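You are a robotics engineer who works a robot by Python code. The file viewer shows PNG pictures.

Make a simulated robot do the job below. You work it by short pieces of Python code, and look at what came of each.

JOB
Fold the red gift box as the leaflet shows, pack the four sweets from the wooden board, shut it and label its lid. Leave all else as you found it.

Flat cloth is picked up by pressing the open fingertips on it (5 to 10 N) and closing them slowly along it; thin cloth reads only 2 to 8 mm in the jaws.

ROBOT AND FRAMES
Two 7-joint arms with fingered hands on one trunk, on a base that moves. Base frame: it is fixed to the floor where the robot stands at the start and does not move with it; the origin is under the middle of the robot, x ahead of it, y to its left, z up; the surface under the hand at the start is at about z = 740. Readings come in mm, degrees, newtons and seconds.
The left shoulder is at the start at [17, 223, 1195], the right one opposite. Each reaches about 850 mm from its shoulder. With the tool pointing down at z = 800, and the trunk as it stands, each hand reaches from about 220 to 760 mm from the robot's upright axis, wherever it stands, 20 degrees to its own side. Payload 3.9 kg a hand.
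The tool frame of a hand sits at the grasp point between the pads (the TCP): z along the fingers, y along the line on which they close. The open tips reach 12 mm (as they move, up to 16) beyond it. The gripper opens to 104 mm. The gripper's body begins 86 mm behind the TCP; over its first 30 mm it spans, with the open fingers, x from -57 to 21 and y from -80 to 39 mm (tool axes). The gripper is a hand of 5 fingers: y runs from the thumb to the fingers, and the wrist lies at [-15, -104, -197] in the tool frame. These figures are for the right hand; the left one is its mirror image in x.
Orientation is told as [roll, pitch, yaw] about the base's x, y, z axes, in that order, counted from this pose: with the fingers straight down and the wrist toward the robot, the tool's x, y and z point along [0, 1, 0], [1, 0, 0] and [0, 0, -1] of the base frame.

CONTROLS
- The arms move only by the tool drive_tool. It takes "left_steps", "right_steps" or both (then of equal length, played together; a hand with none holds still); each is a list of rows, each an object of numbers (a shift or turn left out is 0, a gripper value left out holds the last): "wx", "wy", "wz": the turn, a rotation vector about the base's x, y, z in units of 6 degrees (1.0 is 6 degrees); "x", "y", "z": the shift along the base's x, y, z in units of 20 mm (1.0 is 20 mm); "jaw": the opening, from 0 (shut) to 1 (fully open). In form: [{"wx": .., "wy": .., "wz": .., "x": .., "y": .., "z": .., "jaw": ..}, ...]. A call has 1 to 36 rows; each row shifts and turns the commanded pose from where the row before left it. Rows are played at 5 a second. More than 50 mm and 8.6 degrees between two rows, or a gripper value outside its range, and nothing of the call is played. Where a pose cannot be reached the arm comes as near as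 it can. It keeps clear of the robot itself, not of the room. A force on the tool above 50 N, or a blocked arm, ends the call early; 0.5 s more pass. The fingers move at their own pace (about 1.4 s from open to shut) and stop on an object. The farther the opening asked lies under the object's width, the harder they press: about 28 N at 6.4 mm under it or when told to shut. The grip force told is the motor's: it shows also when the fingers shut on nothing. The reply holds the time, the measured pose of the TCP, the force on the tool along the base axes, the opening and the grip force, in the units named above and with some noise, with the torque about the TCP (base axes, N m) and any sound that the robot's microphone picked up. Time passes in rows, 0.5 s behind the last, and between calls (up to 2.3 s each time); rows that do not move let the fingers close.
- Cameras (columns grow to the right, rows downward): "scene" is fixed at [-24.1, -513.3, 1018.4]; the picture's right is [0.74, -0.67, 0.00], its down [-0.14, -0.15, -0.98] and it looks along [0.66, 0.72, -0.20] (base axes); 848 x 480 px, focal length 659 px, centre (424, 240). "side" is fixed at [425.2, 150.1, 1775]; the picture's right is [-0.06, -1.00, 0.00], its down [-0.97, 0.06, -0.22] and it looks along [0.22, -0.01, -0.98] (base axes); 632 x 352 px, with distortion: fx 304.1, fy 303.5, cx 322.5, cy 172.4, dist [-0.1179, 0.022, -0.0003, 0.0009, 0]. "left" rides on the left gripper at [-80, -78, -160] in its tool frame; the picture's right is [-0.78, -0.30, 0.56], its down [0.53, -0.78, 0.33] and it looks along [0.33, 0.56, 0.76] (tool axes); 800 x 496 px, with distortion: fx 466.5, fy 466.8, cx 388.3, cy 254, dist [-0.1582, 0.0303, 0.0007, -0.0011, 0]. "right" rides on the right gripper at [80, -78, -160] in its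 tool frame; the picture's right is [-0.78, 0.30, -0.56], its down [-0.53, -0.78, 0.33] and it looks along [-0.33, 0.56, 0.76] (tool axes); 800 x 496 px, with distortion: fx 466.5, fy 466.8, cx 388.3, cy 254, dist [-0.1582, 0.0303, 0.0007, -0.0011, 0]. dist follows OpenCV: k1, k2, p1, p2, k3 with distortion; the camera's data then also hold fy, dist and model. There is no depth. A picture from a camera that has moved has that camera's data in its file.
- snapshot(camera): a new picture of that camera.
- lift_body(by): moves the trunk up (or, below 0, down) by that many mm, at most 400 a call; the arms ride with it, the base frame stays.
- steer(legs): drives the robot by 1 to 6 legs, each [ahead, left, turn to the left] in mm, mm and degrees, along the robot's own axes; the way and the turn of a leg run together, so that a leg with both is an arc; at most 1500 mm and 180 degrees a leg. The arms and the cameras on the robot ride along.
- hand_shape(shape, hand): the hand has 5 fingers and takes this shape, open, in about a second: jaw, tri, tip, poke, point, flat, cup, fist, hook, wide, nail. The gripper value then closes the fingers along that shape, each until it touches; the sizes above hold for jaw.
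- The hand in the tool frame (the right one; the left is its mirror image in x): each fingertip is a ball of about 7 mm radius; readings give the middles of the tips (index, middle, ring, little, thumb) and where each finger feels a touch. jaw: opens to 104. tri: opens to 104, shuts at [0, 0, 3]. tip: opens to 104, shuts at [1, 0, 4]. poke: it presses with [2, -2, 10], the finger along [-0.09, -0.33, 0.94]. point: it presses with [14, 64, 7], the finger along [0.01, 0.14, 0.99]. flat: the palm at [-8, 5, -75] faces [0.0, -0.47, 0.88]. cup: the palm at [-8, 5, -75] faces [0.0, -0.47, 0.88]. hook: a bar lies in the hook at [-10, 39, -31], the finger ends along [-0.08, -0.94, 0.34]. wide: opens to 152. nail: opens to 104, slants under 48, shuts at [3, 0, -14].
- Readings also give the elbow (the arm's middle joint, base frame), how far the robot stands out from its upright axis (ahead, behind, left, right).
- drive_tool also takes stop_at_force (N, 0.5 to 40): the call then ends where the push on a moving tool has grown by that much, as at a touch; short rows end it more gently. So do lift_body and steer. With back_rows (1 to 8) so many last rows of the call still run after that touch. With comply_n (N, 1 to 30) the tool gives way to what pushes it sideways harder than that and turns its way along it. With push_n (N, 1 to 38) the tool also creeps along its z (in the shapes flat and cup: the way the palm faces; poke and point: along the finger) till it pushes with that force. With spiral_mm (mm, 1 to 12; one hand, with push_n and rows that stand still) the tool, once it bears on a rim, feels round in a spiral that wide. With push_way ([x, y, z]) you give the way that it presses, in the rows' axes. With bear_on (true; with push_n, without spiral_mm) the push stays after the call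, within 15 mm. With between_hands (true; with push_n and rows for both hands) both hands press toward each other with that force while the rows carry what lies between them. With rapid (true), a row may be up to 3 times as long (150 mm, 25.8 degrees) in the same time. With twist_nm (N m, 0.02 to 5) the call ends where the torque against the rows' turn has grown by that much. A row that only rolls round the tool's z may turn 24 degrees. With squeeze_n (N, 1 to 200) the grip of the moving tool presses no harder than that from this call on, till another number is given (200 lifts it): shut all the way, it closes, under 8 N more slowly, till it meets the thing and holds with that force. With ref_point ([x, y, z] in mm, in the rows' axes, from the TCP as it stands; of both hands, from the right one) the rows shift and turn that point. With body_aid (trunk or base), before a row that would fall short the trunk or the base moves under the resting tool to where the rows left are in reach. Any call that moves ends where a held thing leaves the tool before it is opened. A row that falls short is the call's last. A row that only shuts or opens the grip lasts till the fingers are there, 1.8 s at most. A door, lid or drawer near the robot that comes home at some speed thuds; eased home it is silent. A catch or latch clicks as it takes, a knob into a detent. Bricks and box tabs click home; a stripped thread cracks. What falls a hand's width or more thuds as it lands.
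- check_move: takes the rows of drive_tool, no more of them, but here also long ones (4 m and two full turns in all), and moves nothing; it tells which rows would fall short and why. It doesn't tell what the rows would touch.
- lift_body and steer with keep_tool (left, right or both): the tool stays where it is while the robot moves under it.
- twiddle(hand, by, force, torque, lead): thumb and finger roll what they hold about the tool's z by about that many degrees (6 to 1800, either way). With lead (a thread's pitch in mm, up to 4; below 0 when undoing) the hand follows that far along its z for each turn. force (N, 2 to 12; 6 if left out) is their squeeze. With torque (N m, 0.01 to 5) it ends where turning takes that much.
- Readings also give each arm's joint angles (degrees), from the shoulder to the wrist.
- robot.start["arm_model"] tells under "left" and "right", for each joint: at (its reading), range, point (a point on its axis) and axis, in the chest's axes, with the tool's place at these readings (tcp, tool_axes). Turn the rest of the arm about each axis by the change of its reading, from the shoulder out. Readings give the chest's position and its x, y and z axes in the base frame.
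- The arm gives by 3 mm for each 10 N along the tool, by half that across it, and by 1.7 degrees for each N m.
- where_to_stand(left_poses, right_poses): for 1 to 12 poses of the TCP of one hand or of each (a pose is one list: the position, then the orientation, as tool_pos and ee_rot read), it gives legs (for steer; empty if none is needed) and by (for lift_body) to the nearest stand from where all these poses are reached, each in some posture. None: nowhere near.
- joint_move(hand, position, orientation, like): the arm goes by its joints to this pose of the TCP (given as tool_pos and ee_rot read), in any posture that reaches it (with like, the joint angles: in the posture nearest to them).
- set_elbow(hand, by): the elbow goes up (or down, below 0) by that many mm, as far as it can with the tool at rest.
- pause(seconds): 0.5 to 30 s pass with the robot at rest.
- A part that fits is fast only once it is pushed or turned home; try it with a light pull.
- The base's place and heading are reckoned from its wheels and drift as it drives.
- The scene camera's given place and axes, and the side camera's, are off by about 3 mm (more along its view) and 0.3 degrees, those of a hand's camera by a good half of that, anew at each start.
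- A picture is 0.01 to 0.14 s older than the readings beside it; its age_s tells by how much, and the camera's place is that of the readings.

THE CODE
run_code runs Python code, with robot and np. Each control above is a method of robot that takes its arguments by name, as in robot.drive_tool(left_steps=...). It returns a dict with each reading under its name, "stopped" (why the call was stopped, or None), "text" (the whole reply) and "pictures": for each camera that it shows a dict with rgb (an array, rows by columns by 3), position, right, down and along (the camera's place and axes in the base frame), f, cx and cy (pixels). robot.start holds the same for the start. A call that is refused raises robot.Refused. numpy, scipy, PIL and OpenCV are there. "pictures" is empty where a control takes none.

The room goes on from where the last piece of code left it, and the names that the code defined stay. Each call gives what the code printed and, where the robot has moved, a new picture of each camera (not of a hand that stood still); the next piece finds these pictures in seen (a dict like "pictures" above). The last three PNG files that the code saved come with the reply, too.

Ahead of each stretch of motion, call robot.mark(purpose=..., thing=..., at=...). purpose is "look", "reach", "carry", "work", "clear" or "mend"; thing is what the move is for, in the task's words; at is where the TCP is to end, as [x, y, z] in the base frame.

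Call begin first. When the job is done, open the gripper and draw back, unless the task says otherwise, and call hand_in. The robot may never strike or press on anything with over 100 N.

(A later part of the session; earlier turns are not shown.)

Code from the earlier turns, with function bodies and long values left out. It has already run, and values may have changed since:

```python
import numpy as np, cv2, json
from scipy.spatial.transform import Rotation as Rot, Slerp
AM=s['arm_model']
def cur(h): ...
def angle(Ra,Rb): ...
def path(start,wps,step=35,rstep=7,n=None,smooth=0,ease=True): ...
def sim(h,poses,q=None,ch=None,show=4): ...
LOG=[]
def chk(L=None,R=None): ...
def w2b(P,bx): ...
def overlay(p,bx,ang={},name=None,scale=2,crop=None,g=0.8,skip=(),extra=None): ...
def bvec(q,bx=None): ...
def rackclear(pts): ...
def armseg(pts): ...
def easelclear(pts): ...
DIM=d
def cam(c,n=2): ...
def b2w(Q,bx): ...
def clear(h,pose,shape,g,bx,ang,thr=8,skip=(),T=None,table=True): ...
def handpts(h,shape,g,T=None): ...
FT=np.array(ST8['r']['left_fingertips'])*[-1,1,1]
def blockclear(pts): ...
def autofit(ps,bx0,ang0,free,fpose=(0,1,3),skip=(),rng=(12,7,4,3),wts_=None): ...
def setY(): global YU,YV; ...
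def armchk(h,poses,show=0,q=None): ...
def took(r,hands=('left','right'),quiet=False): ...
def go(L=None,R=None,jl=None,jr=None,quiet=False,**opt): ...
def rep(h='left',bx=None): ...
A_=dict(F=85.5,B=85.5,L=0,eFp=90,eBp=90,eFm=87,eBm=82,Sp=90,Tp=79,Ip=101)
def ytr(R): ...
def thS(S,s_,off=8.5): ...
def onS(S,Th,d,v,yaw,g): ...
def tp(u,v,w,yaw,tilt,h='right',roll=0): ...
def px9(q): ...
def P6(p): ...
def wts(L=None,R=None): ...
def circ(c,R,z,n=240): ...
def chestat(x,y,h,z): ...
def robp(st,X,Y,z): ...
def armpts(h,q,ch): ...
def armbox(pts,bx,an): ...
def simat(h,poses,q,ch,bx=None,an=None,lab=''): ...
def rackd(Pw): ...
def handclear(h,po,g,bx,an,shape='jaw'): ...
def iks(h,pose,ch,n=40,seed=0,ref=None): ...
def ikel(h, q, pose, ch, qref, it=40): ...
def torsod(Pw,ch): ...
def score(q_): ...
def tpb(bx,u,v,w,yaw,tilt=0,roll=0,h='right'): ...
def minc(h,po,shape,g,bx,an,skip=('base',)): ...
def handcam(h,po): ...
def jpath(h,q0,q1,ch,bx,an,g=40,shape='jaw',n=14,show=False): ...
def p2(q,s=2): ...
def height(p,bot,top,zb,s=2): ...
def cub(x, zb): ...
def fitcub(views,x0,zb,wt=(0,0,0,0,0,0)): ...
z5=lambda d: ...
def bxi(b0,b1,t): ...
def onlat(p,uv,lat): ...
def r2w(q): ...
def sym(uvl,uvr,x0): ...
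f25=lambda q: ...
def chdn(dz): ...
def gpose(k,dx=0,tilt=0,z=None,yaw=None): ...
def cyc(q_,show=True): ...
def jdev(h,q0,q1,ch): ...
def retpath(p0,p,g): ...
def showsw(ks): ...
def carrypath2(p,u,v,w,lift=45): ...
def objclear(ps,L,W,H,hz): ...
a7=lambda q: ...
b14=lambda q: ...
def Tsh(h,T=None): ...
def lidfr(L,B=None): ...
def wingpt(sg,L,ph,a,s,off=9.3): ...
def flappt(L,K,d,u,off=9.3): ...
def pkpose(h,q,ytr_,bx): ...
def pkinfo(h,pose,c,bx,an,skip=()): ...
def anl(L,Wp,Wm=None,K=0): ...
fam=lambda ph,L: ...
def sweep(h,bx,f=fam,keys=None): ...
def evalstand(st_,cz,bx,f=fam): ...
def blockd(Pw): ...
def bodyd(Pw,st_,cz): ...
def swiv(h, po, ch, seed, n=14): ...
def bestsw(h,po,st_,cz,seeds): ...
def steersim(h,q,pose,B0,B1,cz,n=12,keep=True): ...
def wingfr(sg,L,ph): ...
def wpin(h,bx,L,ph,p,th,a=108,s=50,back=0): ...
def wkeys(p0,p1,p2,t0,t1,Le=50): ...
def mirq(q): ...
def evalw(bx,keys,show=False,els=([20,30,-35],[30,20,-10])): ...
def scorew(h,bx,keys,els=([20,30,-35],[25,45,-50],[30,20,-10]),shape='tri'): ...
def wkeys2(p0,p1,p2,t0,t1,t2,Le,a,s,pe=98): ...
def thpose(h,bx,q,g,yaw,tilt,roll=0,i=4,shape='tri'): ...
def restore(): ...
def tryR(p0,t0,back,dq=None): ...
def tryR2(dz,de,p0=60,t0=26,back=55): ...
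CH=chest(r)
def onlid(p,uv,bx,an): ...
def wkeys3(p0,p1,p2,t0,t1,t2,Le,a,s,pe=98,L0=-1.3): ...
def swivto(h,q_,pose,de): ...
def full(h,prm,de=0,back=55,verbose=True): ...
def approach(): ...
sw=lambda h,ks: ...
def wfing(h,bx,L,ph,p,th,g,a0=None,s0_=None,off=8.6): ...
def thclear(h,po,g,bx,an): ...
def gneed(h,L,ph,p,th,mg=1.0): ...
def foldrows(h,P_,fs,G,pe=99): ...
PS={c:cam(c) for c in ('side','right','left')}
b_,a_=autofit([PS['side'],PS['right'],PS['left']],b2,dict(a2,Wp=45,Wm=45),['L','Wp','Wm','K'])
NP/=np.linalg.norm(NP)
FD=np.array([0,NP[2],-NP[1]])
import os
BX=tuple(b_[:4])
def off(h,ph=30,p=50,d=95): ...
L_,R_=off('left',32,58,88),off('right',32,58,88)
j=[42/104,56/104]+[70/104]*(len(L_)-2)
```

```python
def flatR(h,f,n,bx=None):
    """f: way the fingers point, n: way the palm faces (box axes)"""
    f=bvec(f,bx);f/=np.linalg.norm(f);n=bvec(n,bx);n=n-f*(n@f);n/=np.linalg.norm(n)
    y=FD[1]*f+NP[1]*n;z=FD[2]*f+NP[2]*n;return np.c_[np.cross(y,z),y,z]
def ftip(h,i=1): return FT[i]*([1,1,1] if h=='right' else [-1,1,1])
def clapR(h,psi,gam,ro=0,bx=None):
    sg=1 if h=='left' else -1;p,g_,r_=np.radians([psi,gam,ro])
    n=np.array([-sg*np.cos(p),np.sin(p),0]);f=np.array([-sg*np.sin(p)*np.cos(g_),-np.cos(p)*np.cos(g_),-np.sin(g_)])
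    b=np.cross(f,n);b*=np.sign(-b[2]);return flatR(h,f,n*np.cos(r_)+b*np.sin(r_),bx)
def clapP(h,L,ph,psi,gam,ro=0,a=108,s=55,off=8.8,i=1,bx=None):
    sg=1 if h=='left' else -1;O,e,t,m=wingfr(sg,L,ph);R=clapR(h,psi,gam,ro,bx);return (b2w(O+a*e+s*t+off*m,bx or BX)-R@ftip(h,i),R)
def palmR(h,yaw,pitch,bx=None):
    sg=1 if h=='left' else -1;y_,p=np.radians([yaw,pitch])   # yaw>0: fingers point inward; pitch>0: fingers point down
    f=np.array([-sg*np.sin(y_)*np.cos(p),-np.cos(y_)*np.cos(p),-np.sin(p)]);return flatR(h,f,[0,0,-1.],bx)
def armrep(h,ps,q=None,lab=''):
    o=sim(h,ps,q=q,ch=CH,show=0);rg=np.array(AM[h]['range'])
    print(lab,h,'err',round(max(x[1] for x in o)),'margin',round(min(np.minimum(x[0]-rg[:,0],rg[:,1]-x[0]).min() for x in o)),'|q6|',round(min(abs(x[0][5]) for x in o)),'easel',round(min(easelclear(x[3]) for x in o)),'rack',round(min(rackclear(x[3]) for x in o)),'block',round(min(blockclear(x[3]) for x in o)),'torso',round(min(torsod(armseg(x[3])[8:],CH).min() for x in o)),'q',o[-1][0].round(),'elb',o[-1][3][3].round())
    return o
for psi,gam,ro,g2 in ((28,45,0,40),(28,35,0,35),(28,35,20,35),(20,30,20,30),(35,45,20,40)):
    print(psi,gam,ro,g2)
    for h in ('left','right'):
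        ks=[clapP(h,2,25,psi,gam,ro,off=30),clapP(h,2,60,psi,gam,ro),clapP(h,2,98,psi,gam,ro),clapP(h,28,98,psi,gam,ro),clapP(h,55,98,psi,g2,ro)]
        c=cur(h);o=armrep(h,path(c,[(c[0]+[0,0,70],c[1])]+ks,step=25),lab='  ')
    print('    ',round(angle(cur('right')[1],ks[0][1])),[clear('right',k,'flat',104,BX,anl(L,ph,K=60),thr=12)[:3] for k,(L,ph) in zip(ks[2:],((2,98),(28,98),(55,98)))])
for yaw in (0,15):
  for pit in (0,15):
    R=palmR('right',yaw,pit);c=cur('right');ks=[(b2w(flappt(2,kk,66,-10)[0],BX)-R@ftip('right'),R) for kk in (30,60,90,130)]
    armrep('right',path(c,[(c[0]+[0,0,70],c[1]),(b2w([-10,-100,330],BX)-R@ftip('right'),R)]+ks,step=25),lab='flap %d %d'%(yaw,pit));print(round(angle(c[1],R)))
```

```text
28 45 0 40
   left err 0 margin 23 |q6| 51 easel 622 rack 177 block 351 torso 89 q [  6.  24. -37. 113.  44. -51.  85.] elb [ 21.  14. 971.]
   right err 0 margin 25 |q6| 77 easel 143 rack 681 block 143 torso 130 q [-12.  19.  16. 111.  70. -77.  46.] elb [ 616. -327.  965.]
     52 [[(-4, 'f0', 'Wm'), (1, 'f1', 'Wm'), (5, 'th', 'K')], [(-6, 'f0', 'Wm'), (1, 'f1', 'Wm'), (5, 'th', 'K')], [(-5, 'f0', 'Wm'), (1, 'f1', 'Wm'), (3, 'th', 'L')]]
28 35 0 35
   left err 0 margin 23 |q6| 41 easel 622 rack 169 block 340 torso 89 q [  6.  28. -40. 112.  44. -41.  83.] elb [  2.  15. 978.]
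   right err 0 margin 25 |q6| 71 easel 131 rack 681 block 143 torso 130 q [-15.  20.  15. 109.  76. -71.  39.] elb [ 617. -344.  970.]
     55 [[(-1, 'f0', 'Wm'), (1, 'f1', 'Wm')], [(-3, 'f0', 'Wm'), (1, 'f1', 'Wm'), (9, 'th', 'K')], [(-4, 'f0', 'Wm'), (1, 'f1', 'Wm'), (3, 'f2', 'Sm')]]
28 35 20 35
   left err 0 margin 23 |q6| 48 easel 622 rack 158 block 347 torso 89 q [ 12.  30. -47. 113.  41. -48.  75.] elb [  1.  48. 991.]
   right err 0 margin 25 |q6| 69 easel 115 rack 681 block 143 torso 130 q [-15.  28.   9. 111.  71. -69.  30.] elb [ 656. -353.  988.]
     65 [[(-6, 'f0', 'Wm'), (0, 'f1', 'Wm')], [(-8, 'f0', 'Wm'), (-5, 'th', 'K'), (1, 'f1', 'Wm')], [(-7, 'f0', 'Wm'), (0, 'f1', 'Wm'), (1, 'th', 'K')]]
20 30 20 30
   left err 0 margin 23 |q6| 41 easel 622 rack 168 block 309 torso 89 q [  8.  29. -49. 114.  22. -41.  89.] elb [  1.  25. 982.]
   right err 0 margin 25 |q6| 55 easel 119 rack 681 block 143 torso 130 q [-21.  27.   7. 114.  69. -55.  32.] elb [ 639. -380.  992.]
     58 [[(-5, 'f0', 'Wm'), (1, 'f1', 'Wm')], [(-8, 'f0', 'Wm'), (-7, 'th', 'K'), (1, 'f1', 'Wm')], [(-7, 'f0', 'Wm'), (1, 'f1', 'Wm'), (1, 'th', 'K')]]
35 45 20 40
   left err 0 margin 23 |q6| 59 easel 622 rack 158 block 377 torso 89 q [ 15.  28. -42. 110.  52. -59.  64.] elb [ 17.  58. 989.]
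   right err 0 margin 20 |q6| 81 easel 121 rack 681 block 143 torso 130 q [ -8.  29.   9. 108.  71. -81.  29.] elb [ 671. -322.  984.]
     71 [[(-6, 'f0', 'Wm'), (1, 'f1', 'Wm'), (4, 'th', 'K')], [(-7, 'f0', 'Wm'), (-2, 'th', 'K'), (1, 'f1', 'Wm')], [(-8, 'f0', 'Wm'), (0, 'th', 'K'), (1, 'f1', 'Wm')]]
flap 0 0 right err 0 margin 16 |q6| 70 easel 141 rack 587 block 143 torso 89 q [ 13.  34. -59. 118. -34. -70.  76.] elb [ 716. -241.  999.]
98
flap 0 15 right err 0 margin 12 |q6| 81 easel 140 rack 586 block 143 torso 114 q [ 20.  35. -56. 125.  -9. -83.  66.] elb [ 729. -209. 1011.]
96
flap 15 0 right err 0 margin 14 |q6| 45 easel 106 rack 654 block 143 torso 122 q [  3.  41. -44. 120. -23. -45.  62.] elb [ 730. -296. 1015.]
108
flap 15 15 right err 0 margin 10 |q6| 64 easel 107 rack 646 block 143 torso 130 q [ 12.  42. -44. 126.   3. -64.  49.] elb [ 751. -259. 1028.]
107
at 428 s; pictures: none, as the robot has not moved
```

```python
def off(h,Rn,ph=32,p=56,d=92,mx=30):
    sg=1 if h=='left' else -1;O,e,t,m=wingfr(sg,2,ph);c=cur(h);dv=bvec(t*np.cos(np.radians(p))+e*np.sin(np.radians(p)))
    sl=Slerp([0,1],Rot.from_matrix([c[1],Rn]));k=mx/angle(c[1],Rn);P1=c[0]+bvec([sg*2,0,0.5])
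    return [(P1+dv*d*a,sl(k*b).as_matrix()) for a,b in ((0,0),(.04,0),(.14,0),(.3,.05),(.48,.2),(.66,.42),(.82,.66),(.94,.88),(1,1))]
L_,R_=off('left',clapR('left',28,38)),off('right',palmR('right',8,5))
ok=True
for h,X in (('left',L_),('right',R_)):
    for ph in (20,40):
        cc=[(clear(h,p,'tri',60,BX,anl(2,ph),thr=40)+[(40,)])[0] for p in X];print(h,ph,cc);ok&=min(c[0] for c in cc[5:])>8
    armrep(h,X);print('  flat',clear(h,X[-1],'flat',104,BX,anl(2,30),thr=40)[:3])
if ok:
    robot.mark(purpose='mend',thing="the lid's wings (fingers slipped to the creases): let go",at=R_[-1][0].round().tolist())
    j=[42/104,56/104]+[70/104]*(len(L_)-2)
    r=go(L=L_,R=R_,jl=j,jr=j,squeeze_n=200);rep('right')
    PS={c:cam(c) for c in ('side','right','left')}
    b_,a_=autofit([PS['side']],BX,anl(2,25),['L','Wp','Wm'])
    b_,a_=autofit([PS['side'],PS['right'],PS['left']],b_,a_,['L','Wp','Wm','K'])
    overlay(PS['left'],b_,a_,'a.png',2);overlay(PS['right'],b_,a_,'c.png',2);overlay(PS['side'],b_,a_,'b.png',6,crop=(170,90,370,270))
```

```text
left 20 [(-7, 'f1', 'Wp'), (-5, 'f1', 'Wp'), (-3, 'f1', 'Wp'), (-1, 'f1', 'Wp'), (2, 'f1', 'Wp'), (4, 'f1', 'Wp'), (14, 'f1', 'Wp'), (23, 'f1', 'Wp'), (27, 'f1', 'Wp')]
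left 40 [(-9, 'f2', 'Wp'), (-10, 'f2', 'Wp'), (-9, 'f2', 'Wp'), (-5, 'f2', 'Wp'), (10, 'f2', 'Wp'), (20, 'f1', 'Wp'), (26, 'f1', 'Wp'), (32, 'f1', 'Wp'), (36, 'f1', 'Wp')]
 left err 0 margin 27 |q6| 71 easel 621 rack 182 block 375 torso 89 q [ 33.  21. -31. 102.  39. -71. 107.] elb [  86.  130. 1019.]
  flat []
right 20 [(-9, 'f1', 'Wm'), (-10, 'f1', 'Wm'), (-10, 'f1', 'Wm'), (-6, 'f1', 'Wm'), (0, 'f1', 'Wm'), (8, 'f1', 'Wm'), (23, 'f1', 'Wm'), (36, 'f1', 'Wm'), (40,)]
right 40 [(-6, 'f2', 'Wm'), (-7, 'f2', 'Wm'), (-7, 'f2', 'Wm'), (-10, 'f2', 'Wm'), (7, 'f2', 'Wm'), (19, 'f1', 'Wm'), (31, 'f1', 'Wm'), (40,), (40,)]
 right err 0 margin 28 |q6| 79 easel 154 rack 681 block 141 torso 130 q [ 18.  29.  -7. 116.  17. -83.  88.] elb [ 717. -204. 1003.]
  flat []
at 428 s; pictures: none, as the robot has not moved
```

```python
L_,R_=off('left',clapR('left',28,38),ph=26),off('right',palmR('right',8,5),ph=26)
robot.mark(purpose='mend',thing="the lid's wings (fingers slipped to the creases): let go",at=R_[-1][0].round().tolist())
j=[42/104,56/104]+[70/104]*(len(L_)-2)
r=go(L=L_,R=R_,jl=j,jr=j,squeeze_n=200);rep('right')
PS={c:cam(c) for c in ('side','right','left')}
b_,a_=autofit([PS['side']],BX,anl(2,25),['L','Wp','Wm'])
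b_,a_=autofit([PS['side'],PS['right'],PS['left']],b_,a_,['L','Wp','Wm','K'])
overlay(PS['left'],b_,a_,'a.png',2);overlay(PS['right'],b_,a_,'c.png',2);overlay(PS['side'],b_,a_,'b.png',6,crop=(170,90,370,270))
```

```text
t 430.0 stopped None
  left [485.2, 341.4, 1014.9] [-59.2, 37.1, 98.8] F [-0.2, 0.6, 0.6] gap 71.5 gf 0.1 q [34.0, 21.0, -32.0, 101.0, 40.0, -71.0, 107.0]
  right [768.5, 212.9, 1014.6] [42.1, 9.5, 15.7] F [0.2, -0.2, -0.1] gap 70.3 gf 0.0 q [18.0, 30.0, -7.0, 115.0, 19.0, -82.0, 87.0]
  > left joints allow a turn about the tool's z of: [340.0, -110.0]
  > right joints allow a turn about the tool's z of: [90.0, -70.0]
  > stops so far: 2, the hardest at 54 N
left F [ 0.43 -0.46  0.6 ] M [-0.04 -0.02 -0.04] tcp [163.4 -63.4 272.7]
right F [-0.26  0.1  -0.1 ] M [0.03 0.   0.03] tcp [-147.7  -63.6  272.4]
 y [ 41.5  41.5  -7.   -8.3 -43.2] tips [[-173.1, -97.6, 267.9], [-180.2, -86.2, 256.5], [-181.0, -19.5, 297.2], [-188.1, -8.7, 295.5], [-114.1, -36.6, 277.0]]
 touch None
pose [ 602.2  214.6  742.2 -115.1    0.     0. ] {'L': 1.6, 'Wp': 19.5, 'Wm': 14.7} sd [0.5 0.5 0.3 0.2 4.7 2.3] n [367] med 0.51
pose [ 603.5  214.   742.2 -114.7    0.     0. ] {'L': 0.2, 'Wp': 13.5, 'Wm': 15.1, 'K': 1.7} sd [0.4 0.5 0.1 0.3 1.5 1.  0.6] n [363, 19, 85] med 0.69
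Traceback (most recent call last):
  File "code318", line 8, in <module>
    overlay(PS['left'],b_,a_,'a.png',2);overlay(PS['right'],b_,a_,'c.png',2);overlay(PS['side'],b_,a_,'b.png',6,crop=(170,90,370,270))
    ~~~~~~~^^^^^^^^^^^^^^^^^^^^^^^^^^^^
  File "code19", line 40, in overlay
    im=gam(p['rgb'],g);ox,oy=(crop[0],crop[1]) if crop else (0,0)
TypeError: 'int' object is not callable
at 430 s; pictures: scene, right, left, side
```

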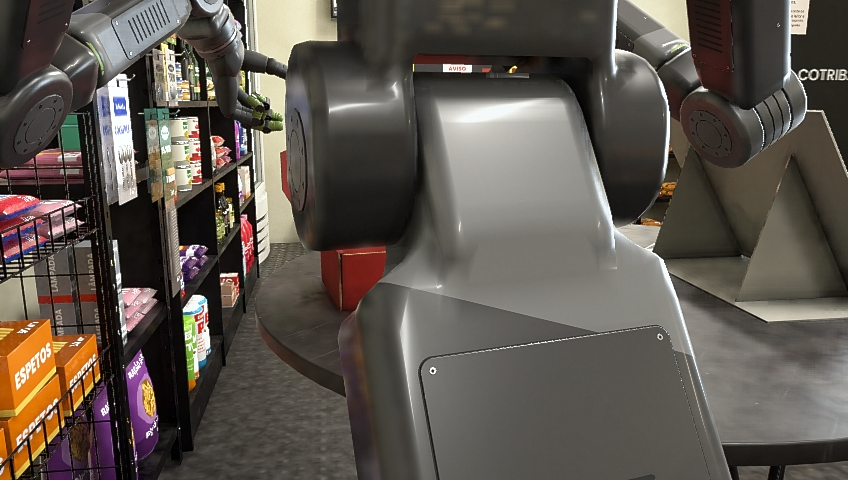

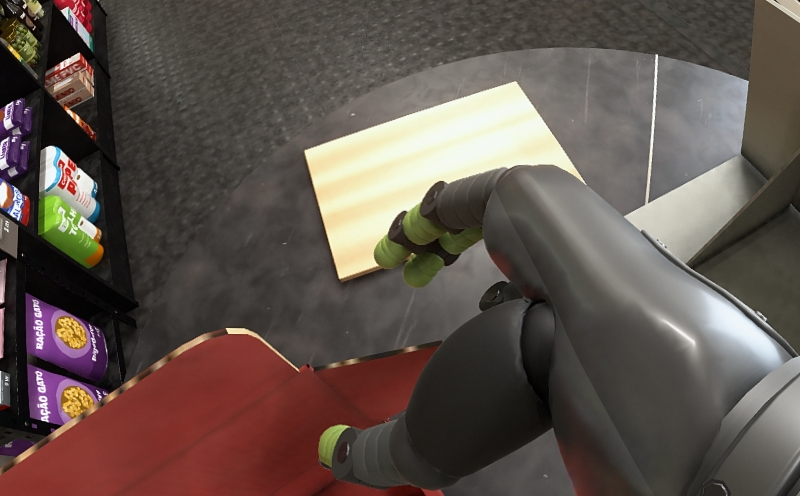

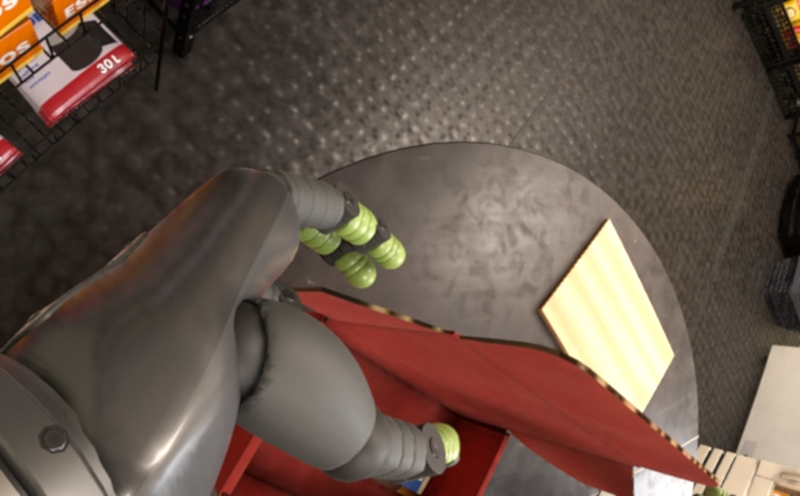

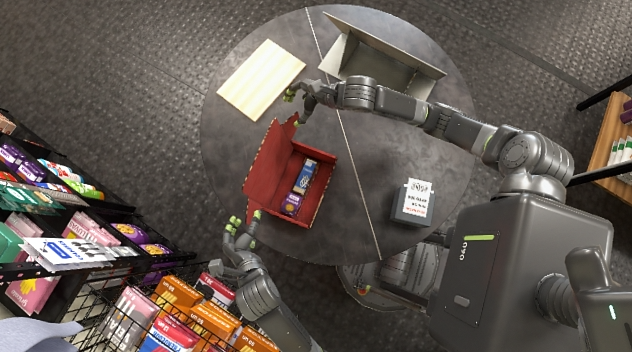

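```python
restore()
overlay(PS['left'],b_,a_,'a.png',2);overlay(PS['right'],b_,a_,'c.png',2);overlay(PS['side'],b_,a_,'b.png',6,crop=(170,90,370,270))
b3,a3=autofit([PS['right'],PS['left']],b_,a_,['L','Wp','Wm','K'],rng=(4,3,3))
for i,x in enumerate(LOG[:112]):
    F=[np.round(x[h+'_wrist_force'],1).tolist() for h in ('left','right')]
    if max(np.linalg.norm(f) for f in F)>1.8: print(i,x['time'],F,[x[h+'_tool_pos'][2] for h in ('left','right')])
```

```text
pose [ 608.3  215.9  742.2 -114.9    0.     0. ] {'L': 1.4, 'Wp': 13.1, 'Wm': 17.2, 'K': 0.5} sd [0.6 1.  0.2 0.4 0.9 1.  0.6] n [28, 85] med 0.65
1 2.7 [[0.1, -0.1, 0.1], [1.3, 1.2, 0.6]] [922.5, 953.8]
8 24.6 [[-2.0, 0.1, 7.5], [0.5, -0.8, -1.0]] [752.3, 748.9]
9 28.5 [[0.1, 1.5, 7.7], [3.4, -3.5, 2.1]] [751.8, 736.3]
10 31.7 [[-1.8, 1.9, 8.9], [-0.2, 0.1, 0.1]] [753.7, 768.5]
13 37.7 [[-1.2, 0.7, -0.1], [0.5, -0.2, 4.0]] [739.3, 736.5]
14 44.7 [[-1.8, 0.9, 0.2], [1.2, -2.2, 5.3]] [961.8, 737.5]
15 45.5 [[-1.6, 0.9, -1.6], [1.4, -1.1, 12.5]] [961.7, 737.2]
16 49.4 [[-2.2, -0.5, 0.2], [0.5, -2.4, 14.6]] [968.1, 736.5]
17 51.6 [[-0.3, -0.6, -0.5], [2.0, -2.2, 13.4]] [971.7, 736.8]
18 55.2 [[0.5, -0.1, 0.0], [-2.3, 0.3, 5.7]] [905.9, 748.6]
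19 56.2 [[-0.1, 0.3, 0.1], [-1.3, 0.5, 5.2]] [905.9, 749.1]
21 63.7 [[-1.5, -0.1, 7.4], [0.1, -0.6, -0.3]] [759.0, 755.0]
22 65.1 [[-3.1, -1.2, 16.5], [1.3, 1.1, -4.1]] [755.8, 754.6]
23 67.7 [[-0.8, 3.8, 19.3], [3.1, -1.6, -3.2]] [752.8, 797.5]
24 70.1 [[-1.3, 2.4, 19.6], [3.8, -4.4, 3.3]] [753.6, 786.5]
25 72.3 [[-0.4, 1.4, 19.4], [0.0, 0.3, 1.2]] [755.7, 839.7]
29 79.1 [[-0.6, -0.5, -0.4], [-1.1, -1.3, 0.8]] [711.7, 754.6]
30 80.5 [[0.5, 0.5, -0.5], [3.3, -4.4, 21.3]] [711.9, 753.7]
31 84.8 [[-0.6, 0.3, 0.5], [2.7, -4.5, 19.9]] [758.2, 754.2]
32 87.0 [[0.0, -0.8, 4.9], [2.4, -5.4, 18.9]] [748.1, 753.9]
33 89.5 [[-0.4, -0.5, -0.3], [2.5, -6.4, 19.8]] [741.4, 754.2]
40 121.0 [[-3.0, -0.7, 16.3], [-0.2, 0.4, -0.4]] [754.4, 819.4]
41 125.3 [[0.7, -0.2, 14.6], [0.1, -0.7, 1.0]] [754.4, 789.3]
42 130.5 [[-2.2, 5.4, 14.6], [7.8, -15.6, 13.8]] [756.5, 806.4]
43 133.0 [[0.2, 3.5, 14.0], [-0.9, -1.3, -1.1]] [754.6, 768.5]
44 136.4 [[0.6, 3.9, 14.2], [0.7, -1.3, 0.4]] [754.6, 784.4]
45 139.3 [[0.3, 3.0, 14.9], [-0.5, -1.2, -1.4]] [754.6, 797.4]
46 141.0 [[1.5, 3.3, 14.1], [-1.1, -0.7, 0.7]] [754.6, 797.3]
47 143.0 [[0.7, 3.0, 14.7], [-0.8, -1.4, -1.0]] [754.6, 797.3]
48 146.9 [[0.2, 2.0, 15.0], [0.3, -0.6, 0.5]] [754.6, 770.9]
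53 155.0 [[0.7, -0.3, 0.3], [-0.2, -5.7, 16.0]] [767.9, 793.9]
54 157.6 [[0.0, 1.6, -0.7], [0.5, -6.1, 15.7]] [798.0, 793.7]
55 160.3 [[-0.5, 0.2, -0.3], [-2.1, -5.1, 14.6]] [769.7, 793.5]
56 161.7 [[-0.5, -1.0, -0.6], [-2.2, -5.1, 15.5]] [762.5, 793.3]
57 162.9 [[-4.2, -2.5, 10.0], [-1.8, -3.5, 16.0]] [759.4, 791.8]
58 164.4 [[-0.1, 1.4, 8.5], [-2.8, -0.2, 10.8]] [759.5, 798.5]
59 165.8 [[1.7, 1.5, 8.9], [-1.5, -2.0, 18.4]] [760.3, 798.1]
60 167.7 [[-1.1, 0.0, 7.8], [-2.0, -3.5, 23.0]] [754.4, 796.4]
61 172.7 [[0.2, 0.0, -0.7], [-1.9, -4.7, 23.2]] [779.6, 796.2]
62 173.5 [[0.5, 0.0, 0.3], [0.6, -0.9, 22.0]] [779.7, 795.9]
63 175.2 [[-1.3, -0.3, 0.1], [2.0, -0.3, 21.1]] [783.1, 795.9]
64 177.8 [[-1.1, 1.9, -1.0], [-0.2, -2.3, 22.0]] [797.4, 797.2]
65 181.1 [[-0.6, 0.5, 0.0], [0.4, -2.4, 20.9]] [745.6, 797.1]
66 184.4 [[-0.9, 1.1, 0.5], [1.4, -0.9, 21.4]] [902.7, 796.4]
67 187.8 [[-2.4, 1.5, 0.8], [2.0, -1.8, 22.5]] [881.0, 796.3]
68 191.0 [[-2.5, 2.0, 3.1], [1.6, -2.4, 22.2]] [815.2, 796.2]
69 193.0 [[0.3, 0.7, 0.1], [0.1, -1.8, 22.3]] [788.4, 796.1]
70 196.7 [[-0.7, 0.8, 0.6], [0.7, -1.0, 22.0]] [841.7, 796.0]
71 198.7 [[-1.1, 2.2, 2.8], [1.3, -1.8, 22.2]] [821.5, 795.9]
72 203.7 [[-1.5, 1.0, 3.4], [0.5, -0.1, 0.2]] [820.9, 849.0]
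73 205.3 [[-1.6, 0.2, 2.6], [-0.2, 0.5, -0.4]] [820.5, 807.2]
74 206.2 [[-0.9, 1.0, 3.4], [-0.6, -0.2, 0.6]] [820.2, 806.8]
75 208.9 [[-0.5, 1.7, 3.0], [-1.0, -0.3, 1.4]] [820.4, 784.3]
77 212.4 [[4.6, -2.2, 10.1], [0.0, 0.6, 0.1]] [791.4, 784.5]
78 213.3 [[5.0, -2.7, 10.2], [-0.6, 0.9, -0.6]] [791.4, 784.6]
79 214.2 [[0.4, 0.9, 2.6], [-0.4, 0.0, -0.4]] [789.8, 784.3]
81 218.7 [[2.2, -0.4, 2.2], [0.1, 0.0, 0.8]] [774.0, 784.4]
82 220.6 [[-1.5, 0.6, 0.4], [0.9, 0.6, 2.0]] [772.3, 785.8]
83 222.7 [[0.9, -0.5, 0.8], [0.0, 0.3, 2.4]] [772.2, 786.0]
84 223.8 [[2.0, -1.1, -0.1], [-1.1, 1.7, 0.8]] [771.5, 785.8]
86 229.1 [[0.9, 2.0, -1.0], [-0.5, -3.2, 19.1]] [771.3, 752.2]
87 230.5 [[9.2, -0.5, -7.4], [-5.2, -2.4, 24.4]] [772.2, 753.0]
88 232.2 [[-9.4, 4.6, 1.6], [0.6, -3.9, 23.9]] [758.6, 752.9]
91 239.3 [[0.5, 0.5, 0.2], [-0.2, 0.2, 3.3]] [758.1, 817.9]
92 241.0 [[-0.3, 0.3, -0.6], [-0.5, -2.6, 14.1]] [758.4, 811.6]
93 242.8 [[0.6, -0.3, 0.3], [-0.6, -1.2, 24.4]] [758.1, 809.7]
94 244.7 [[0.4, -2.1, -0.1], [-3.3, 3.6, 26.7]] [758.8, 811.9]
95 246.7 [[-6.5, -4.5, 21.5], [-2.5, 6.3, 23.3]] [757.2, 810.6]
96 248.3 [[0.6, -0.3, 4.3], [-1.2, -0.6, 0.9]] [758.0, 805.8]
100 257.4 [[0.2, -0.2, 2.2], [0.0, -0.5, 0.7]] [747.7, 829.7]
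101 259.1 [[-4.6, -4.0, 35.3], [0.0, -0.1, -0.3]] [743.7, 829.3]
102 259.9 [[-4.0, -3.0, 35.8], [0.4, -0.5, 0.3]] [743.7, 829.5]
103 261.4 [[0.4, -0.3, 16.8], [0.0, 0.2, 0.3]] [744.1, 829.0]
104 266.3 [[0.0, -0.3, 18.3], [-0.4, -0.2, 0.5]] [744.0, 792.0]
108 277.8 [[2.1, 0.4, 21.2], [-0.7, 0.1, -0.3]] [802.1, 792.8]
109 279.9 [[1.6, 0.2, 19.1], [0.4, -0.1, 1.4]] [801.8, 783.0]
110 281.1 [[-1.2, 1.0, 27.5], [-1.3, 0.6, -0.8]] [801.4, 784.2]
111 283.8 [[-1.7, 2.1, 27.7], [0.3, 0.3, 0.2]] [801.2, 894.8]
at 430 s; pictures: a.png, c.png, b.png
```

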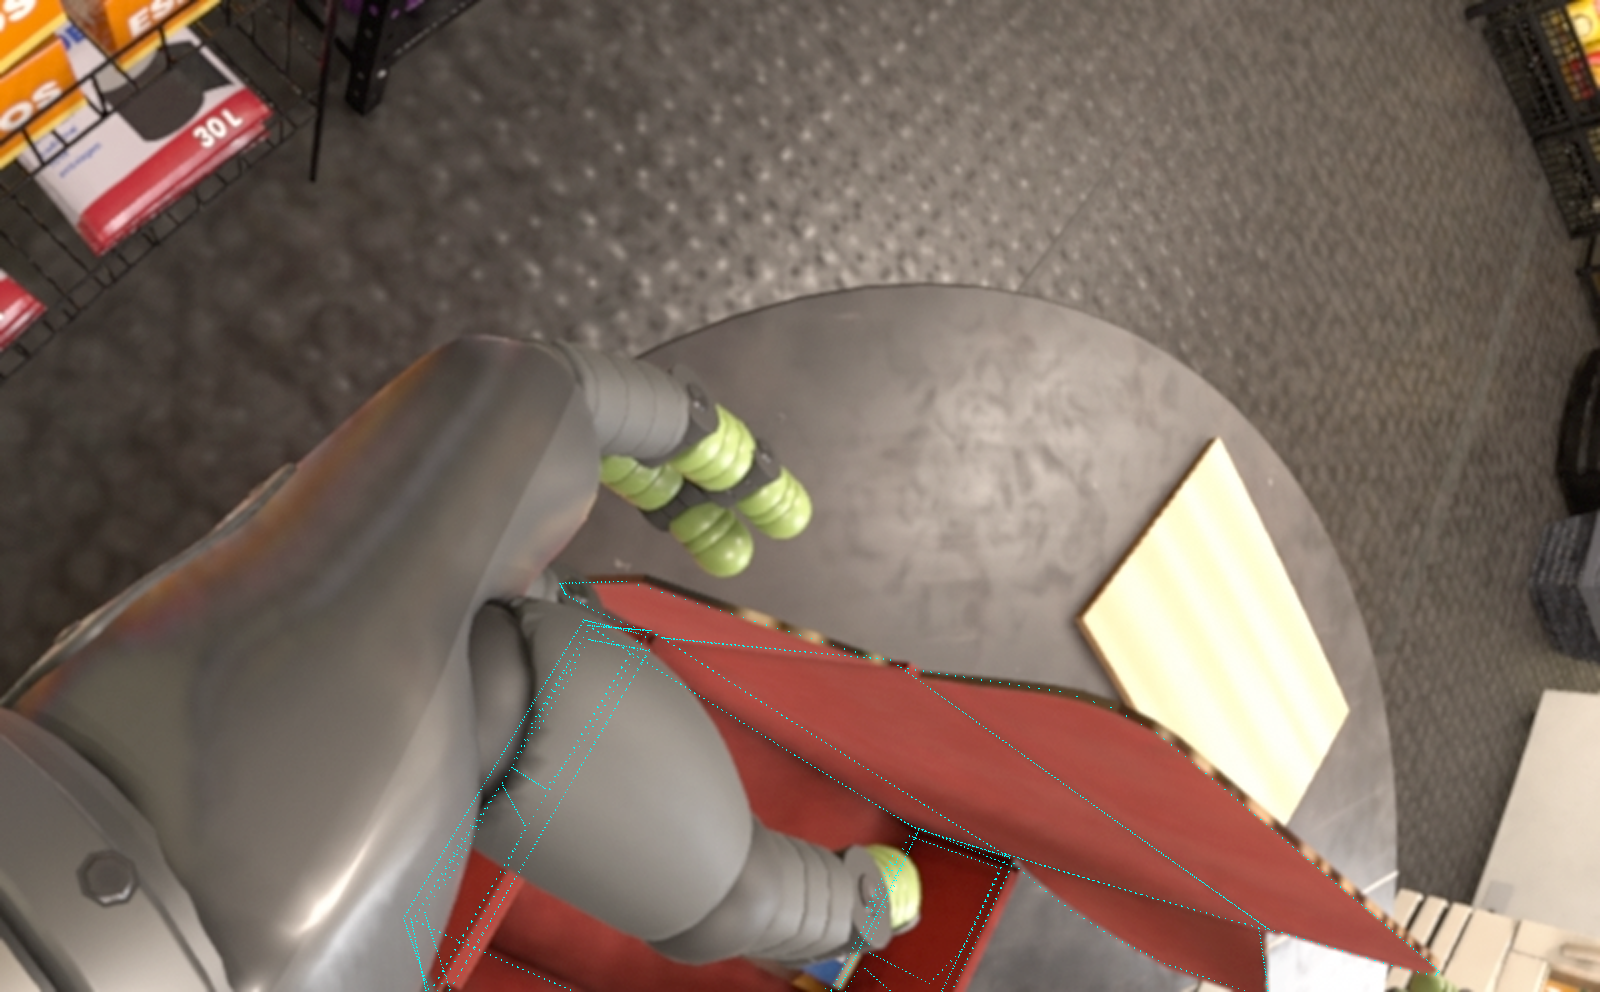

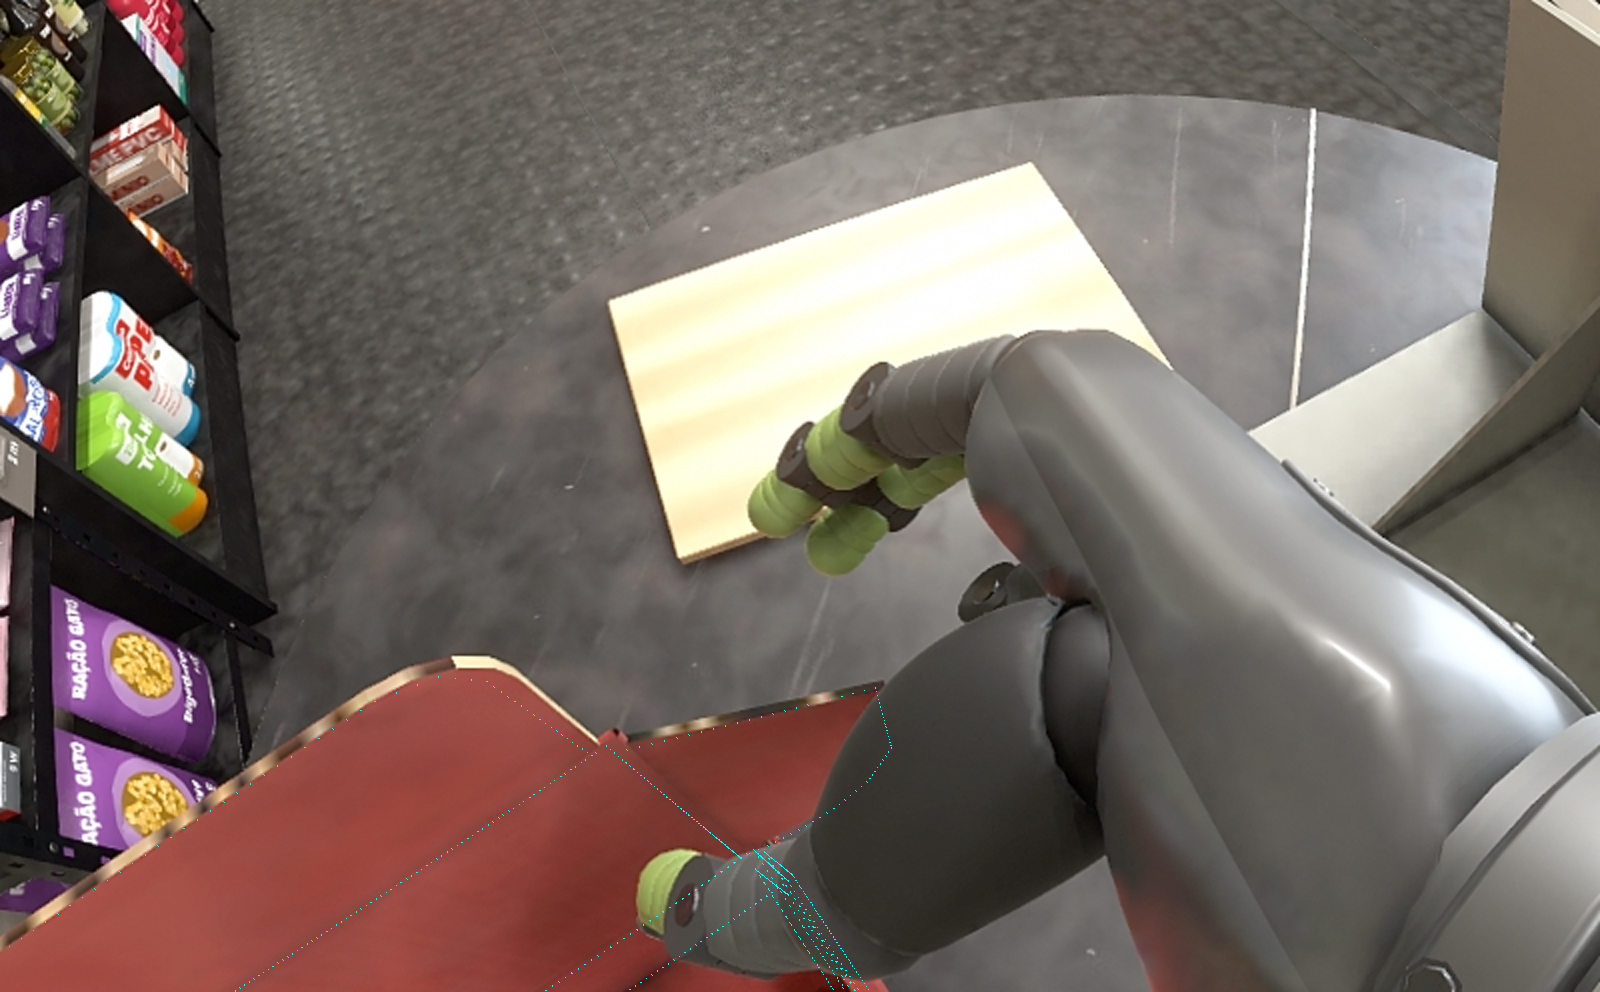

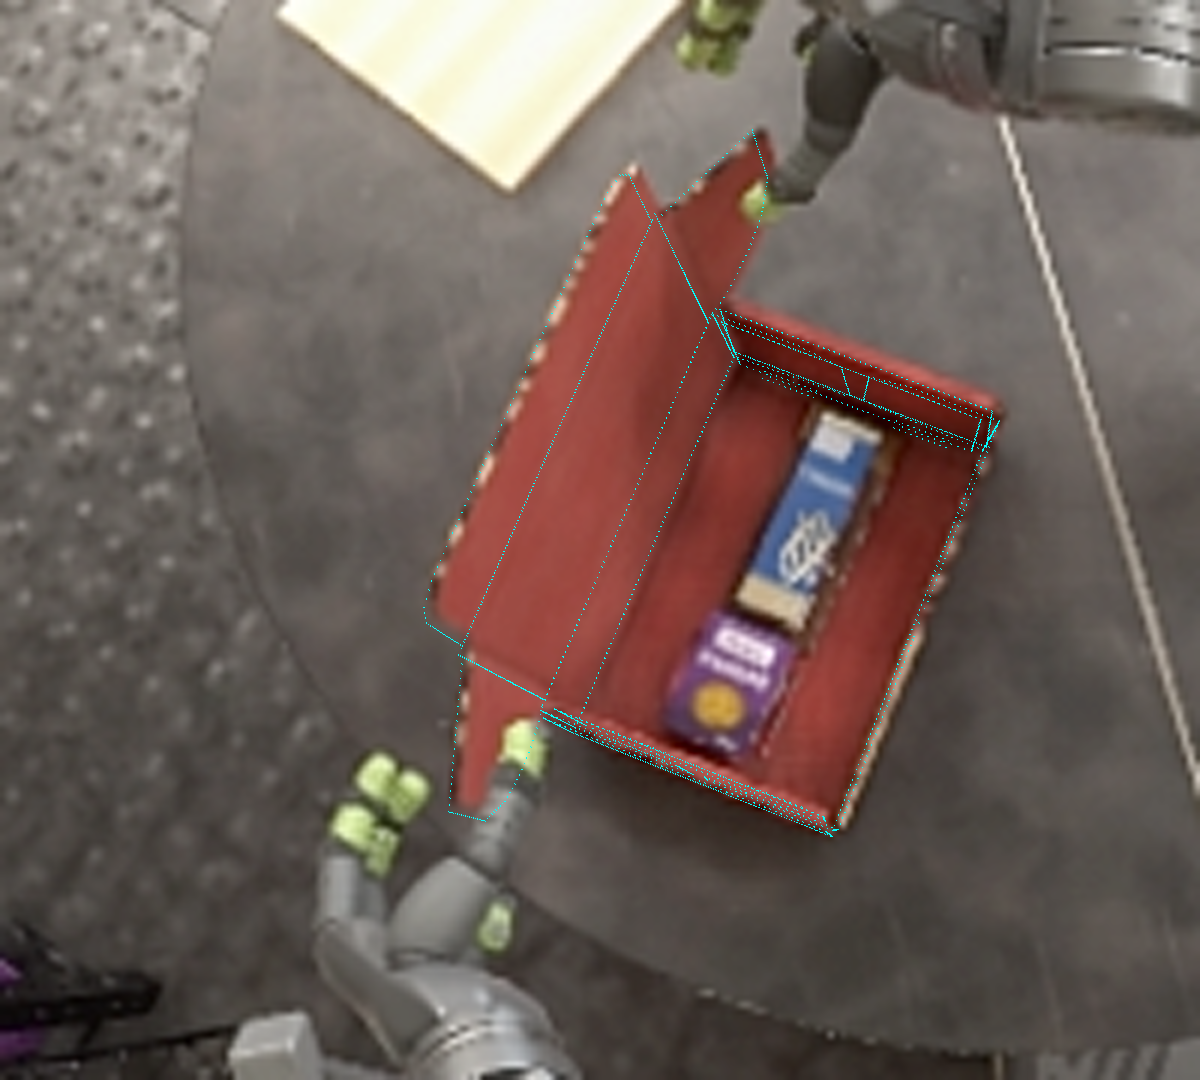

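```python
BX=tuple(b3[:4]);setY();U=bvec([1,0,0]);V=bvec([0,1,0]);A_['L']=1.0;AN=anl(1,13,17,K=0.5)
RF=palmR('right',3,8);H_,e_,n_=lidfr(1.0);CR=H_+DIM['dl']*e_;TOP=CR+DIM['fl']*e_;print('crease',CR.round(1),'top',TOP.round(1))
UF=-8
def edgeP(q,h='right',R=None,back=15):
    # pose with the middle finger's pad, `back` mm behind its tip's middle, on point q
    R=RF if R is None else R;return (b2w(q,BX)-R@(ftip(h)-back*FD+7.3*NP),R)
above=edgeP([UF,TOP[1],TOP[2]+14]);c=cur('right');sl=Slerp([0,1],Rot.from_matrix([c[1],RF]))
print(w2b(c[0]+FT@c[1].T,BX).round(),w2b(above[0],BX).round(),angle(c[1],RF))
def bytip(q,R,h='right'): return (b2w(q,BX)-R@ftip(h),R)
t0=w2b(c[0]+c[1]@FT[1],BX)
R_=path(c,[bytip([-150,-112,345],sl(0.4).as_matrix()),bytip([-70,-106,350],sl(0.8).as_matrix()),above],smooth=1,step=35)
print(len(R_),[(clear('right',p,'flat',104,BX,AN,thr=60)+[(60,)])[0] for p in R_]);o=armrep('right',R_)
ks=[edgeP([UF,CR[1]+74*np.sin(np.radians(k)),CR[2]+74*np.cos(np.radians(k))]) for k in (20,40,60,80,100,120)];armrep('right',ks,o[-1][0])
cl=cur('left');Pl=cl[0]+handpts('left','flat',104)[0]@cl[1].T
print('to left hand',min(np.linalg.norm((p[0]+handpts('right','flat',104)[0]@p[1].T)[:,None]-Pl[None],axis=2).min() for p in R_+ks).round())
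chk(R=R_+ks)
```

```text
crease [  0.  -90.2 232. ] top [  0.  -93.5 305.6]
[[-226. -124.  282.]
 [-240. -118.  261.]
 [-246.  -96.  253.]
 [-245.  -63.  250.]
 [-198. -107.  325.]] [ -1. -15. 271.] 68.95428962267314
11 [(60,), (60,), (60,), (57, 'f0', 'K'), (53, 'f1', 'K'), (47, 'f1', 'K'), (40, 'f1', 'K'), (34, 'f2', 'K'), (29, 'f2', 'K'), (22, 'f0', 'K'), (13, 'f0', 'K')]
 right err 0 margin 17 |q6| 84 easel 140 rack 603 block 204 torso 175 q [ 34.  32. -46. 124.   2. -85.  54.] elb [ 742. -145. 1039.]
 right err 0 margin 13 |q6| 72 easel 136 rack 593 block 193 torso 110 q [ 16.  35. -55. 122. -18. -72.  66.] elb [ 726. -228. 1007.]
to left hand 193.0
check: every row is in reach
right fingertips at the last pose, as now bent (base frame): [[594.0, 209.0, 900.0], [611.0, 202.0, 900.0], [601.0, 134.0, 938.0], [610.0, 127.0, 944.0], [573.0, 131.0, 871.0]]
at 430 s; pictures: scene, side
```

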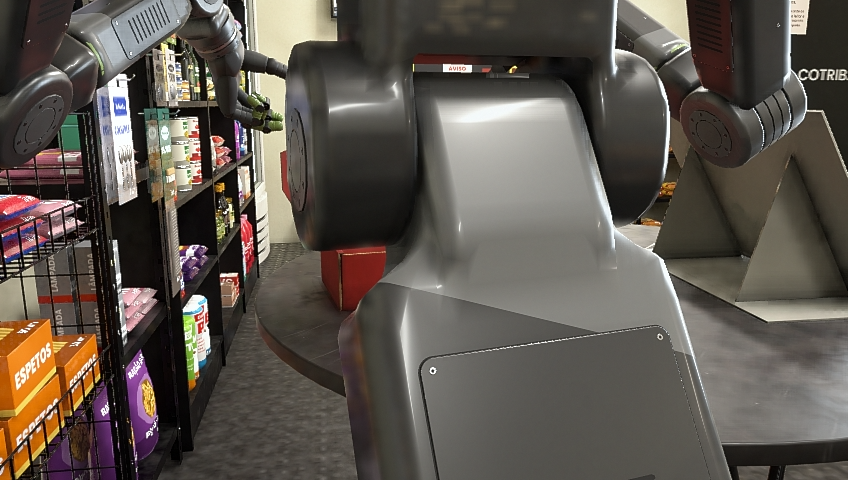

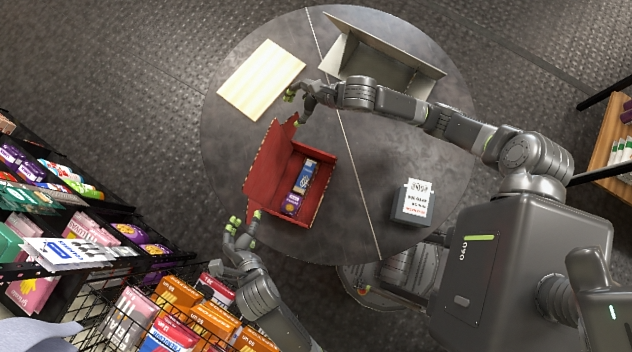

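```python
robot.mark(purpose='reach',thing="top edge of the lid's tuck flap",at=above[0].round().tolist())
r=robot.hand_shape(shape='flat',hand='right');took(r,('right',),True)
c=cur('right');R_=path(c,[bytip([-150,-112,345],sl(0.4).as_matrix()),bytip([-70,-106,350],sl(0.8).as_matrix()),above],smooth=1,step=35)
r=go(R=R_);rep('right');print(r['right_fingertips'])
PS={c:cam(c) for c in ('side','right','left')}
b3,a3=autofit([PS['right'],PS['left']],BX,AN,['L'],rng=(4,3,3))
overlay(PS['left'],BX,AN,'a.png',2);overlay(PS['right'],BX,AN,'c.png',2)
```

```text
t 434.2 stopped None
  right [616.4, 228.5, 1011.5] [0.0, -20.4, 68.3] F [0.2, 0.0, 0.4] gap 95.8 gf 0.1 q [32.0, 32.0, -46.0, 124.0, 2.0, -84.0, 53.0]
  > right joints allow a turn about the tool's z of: [70.0, -250.0]
  > stops so far: 2, the hardest at 54 N
left F [ 0.17 -0.14  0.1 ] M [ 0.01  0.02 -0.01] tcp [164.8 -62.3 272.4]
right F [-0.18 -0.08  0.4 ] M [ 0.02  0.01 -0.01] tcp [ -2.  -14.9 269.3]
 y [ 96.7 106.3  98.4  75.1  56.6] tips [[14.5, -96.3, 325.6], [-7.4, -108.4, 324.1], [-28.9, -100.3, 326.4], [-53.4, -75.6, 329.4], [40.9, -49.3, 332.7]]
 touch None
[[11.9, 96.7, -24.1], [-10.6, 106.3, -18.9], [-31.6, 98.4, -24.3], [-54.7, 75.1, -36.2], [40.9, 56.6, -46.6]]
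pose [ 607.6  215.6  742.2 -114.9    0.     0. ] {'L': 0.6} sd [0.4 0.6 0.1 0.2] n [82, 73] med 1.78
at 434 s; pictures: scene, right, side, a.png, c.png
```

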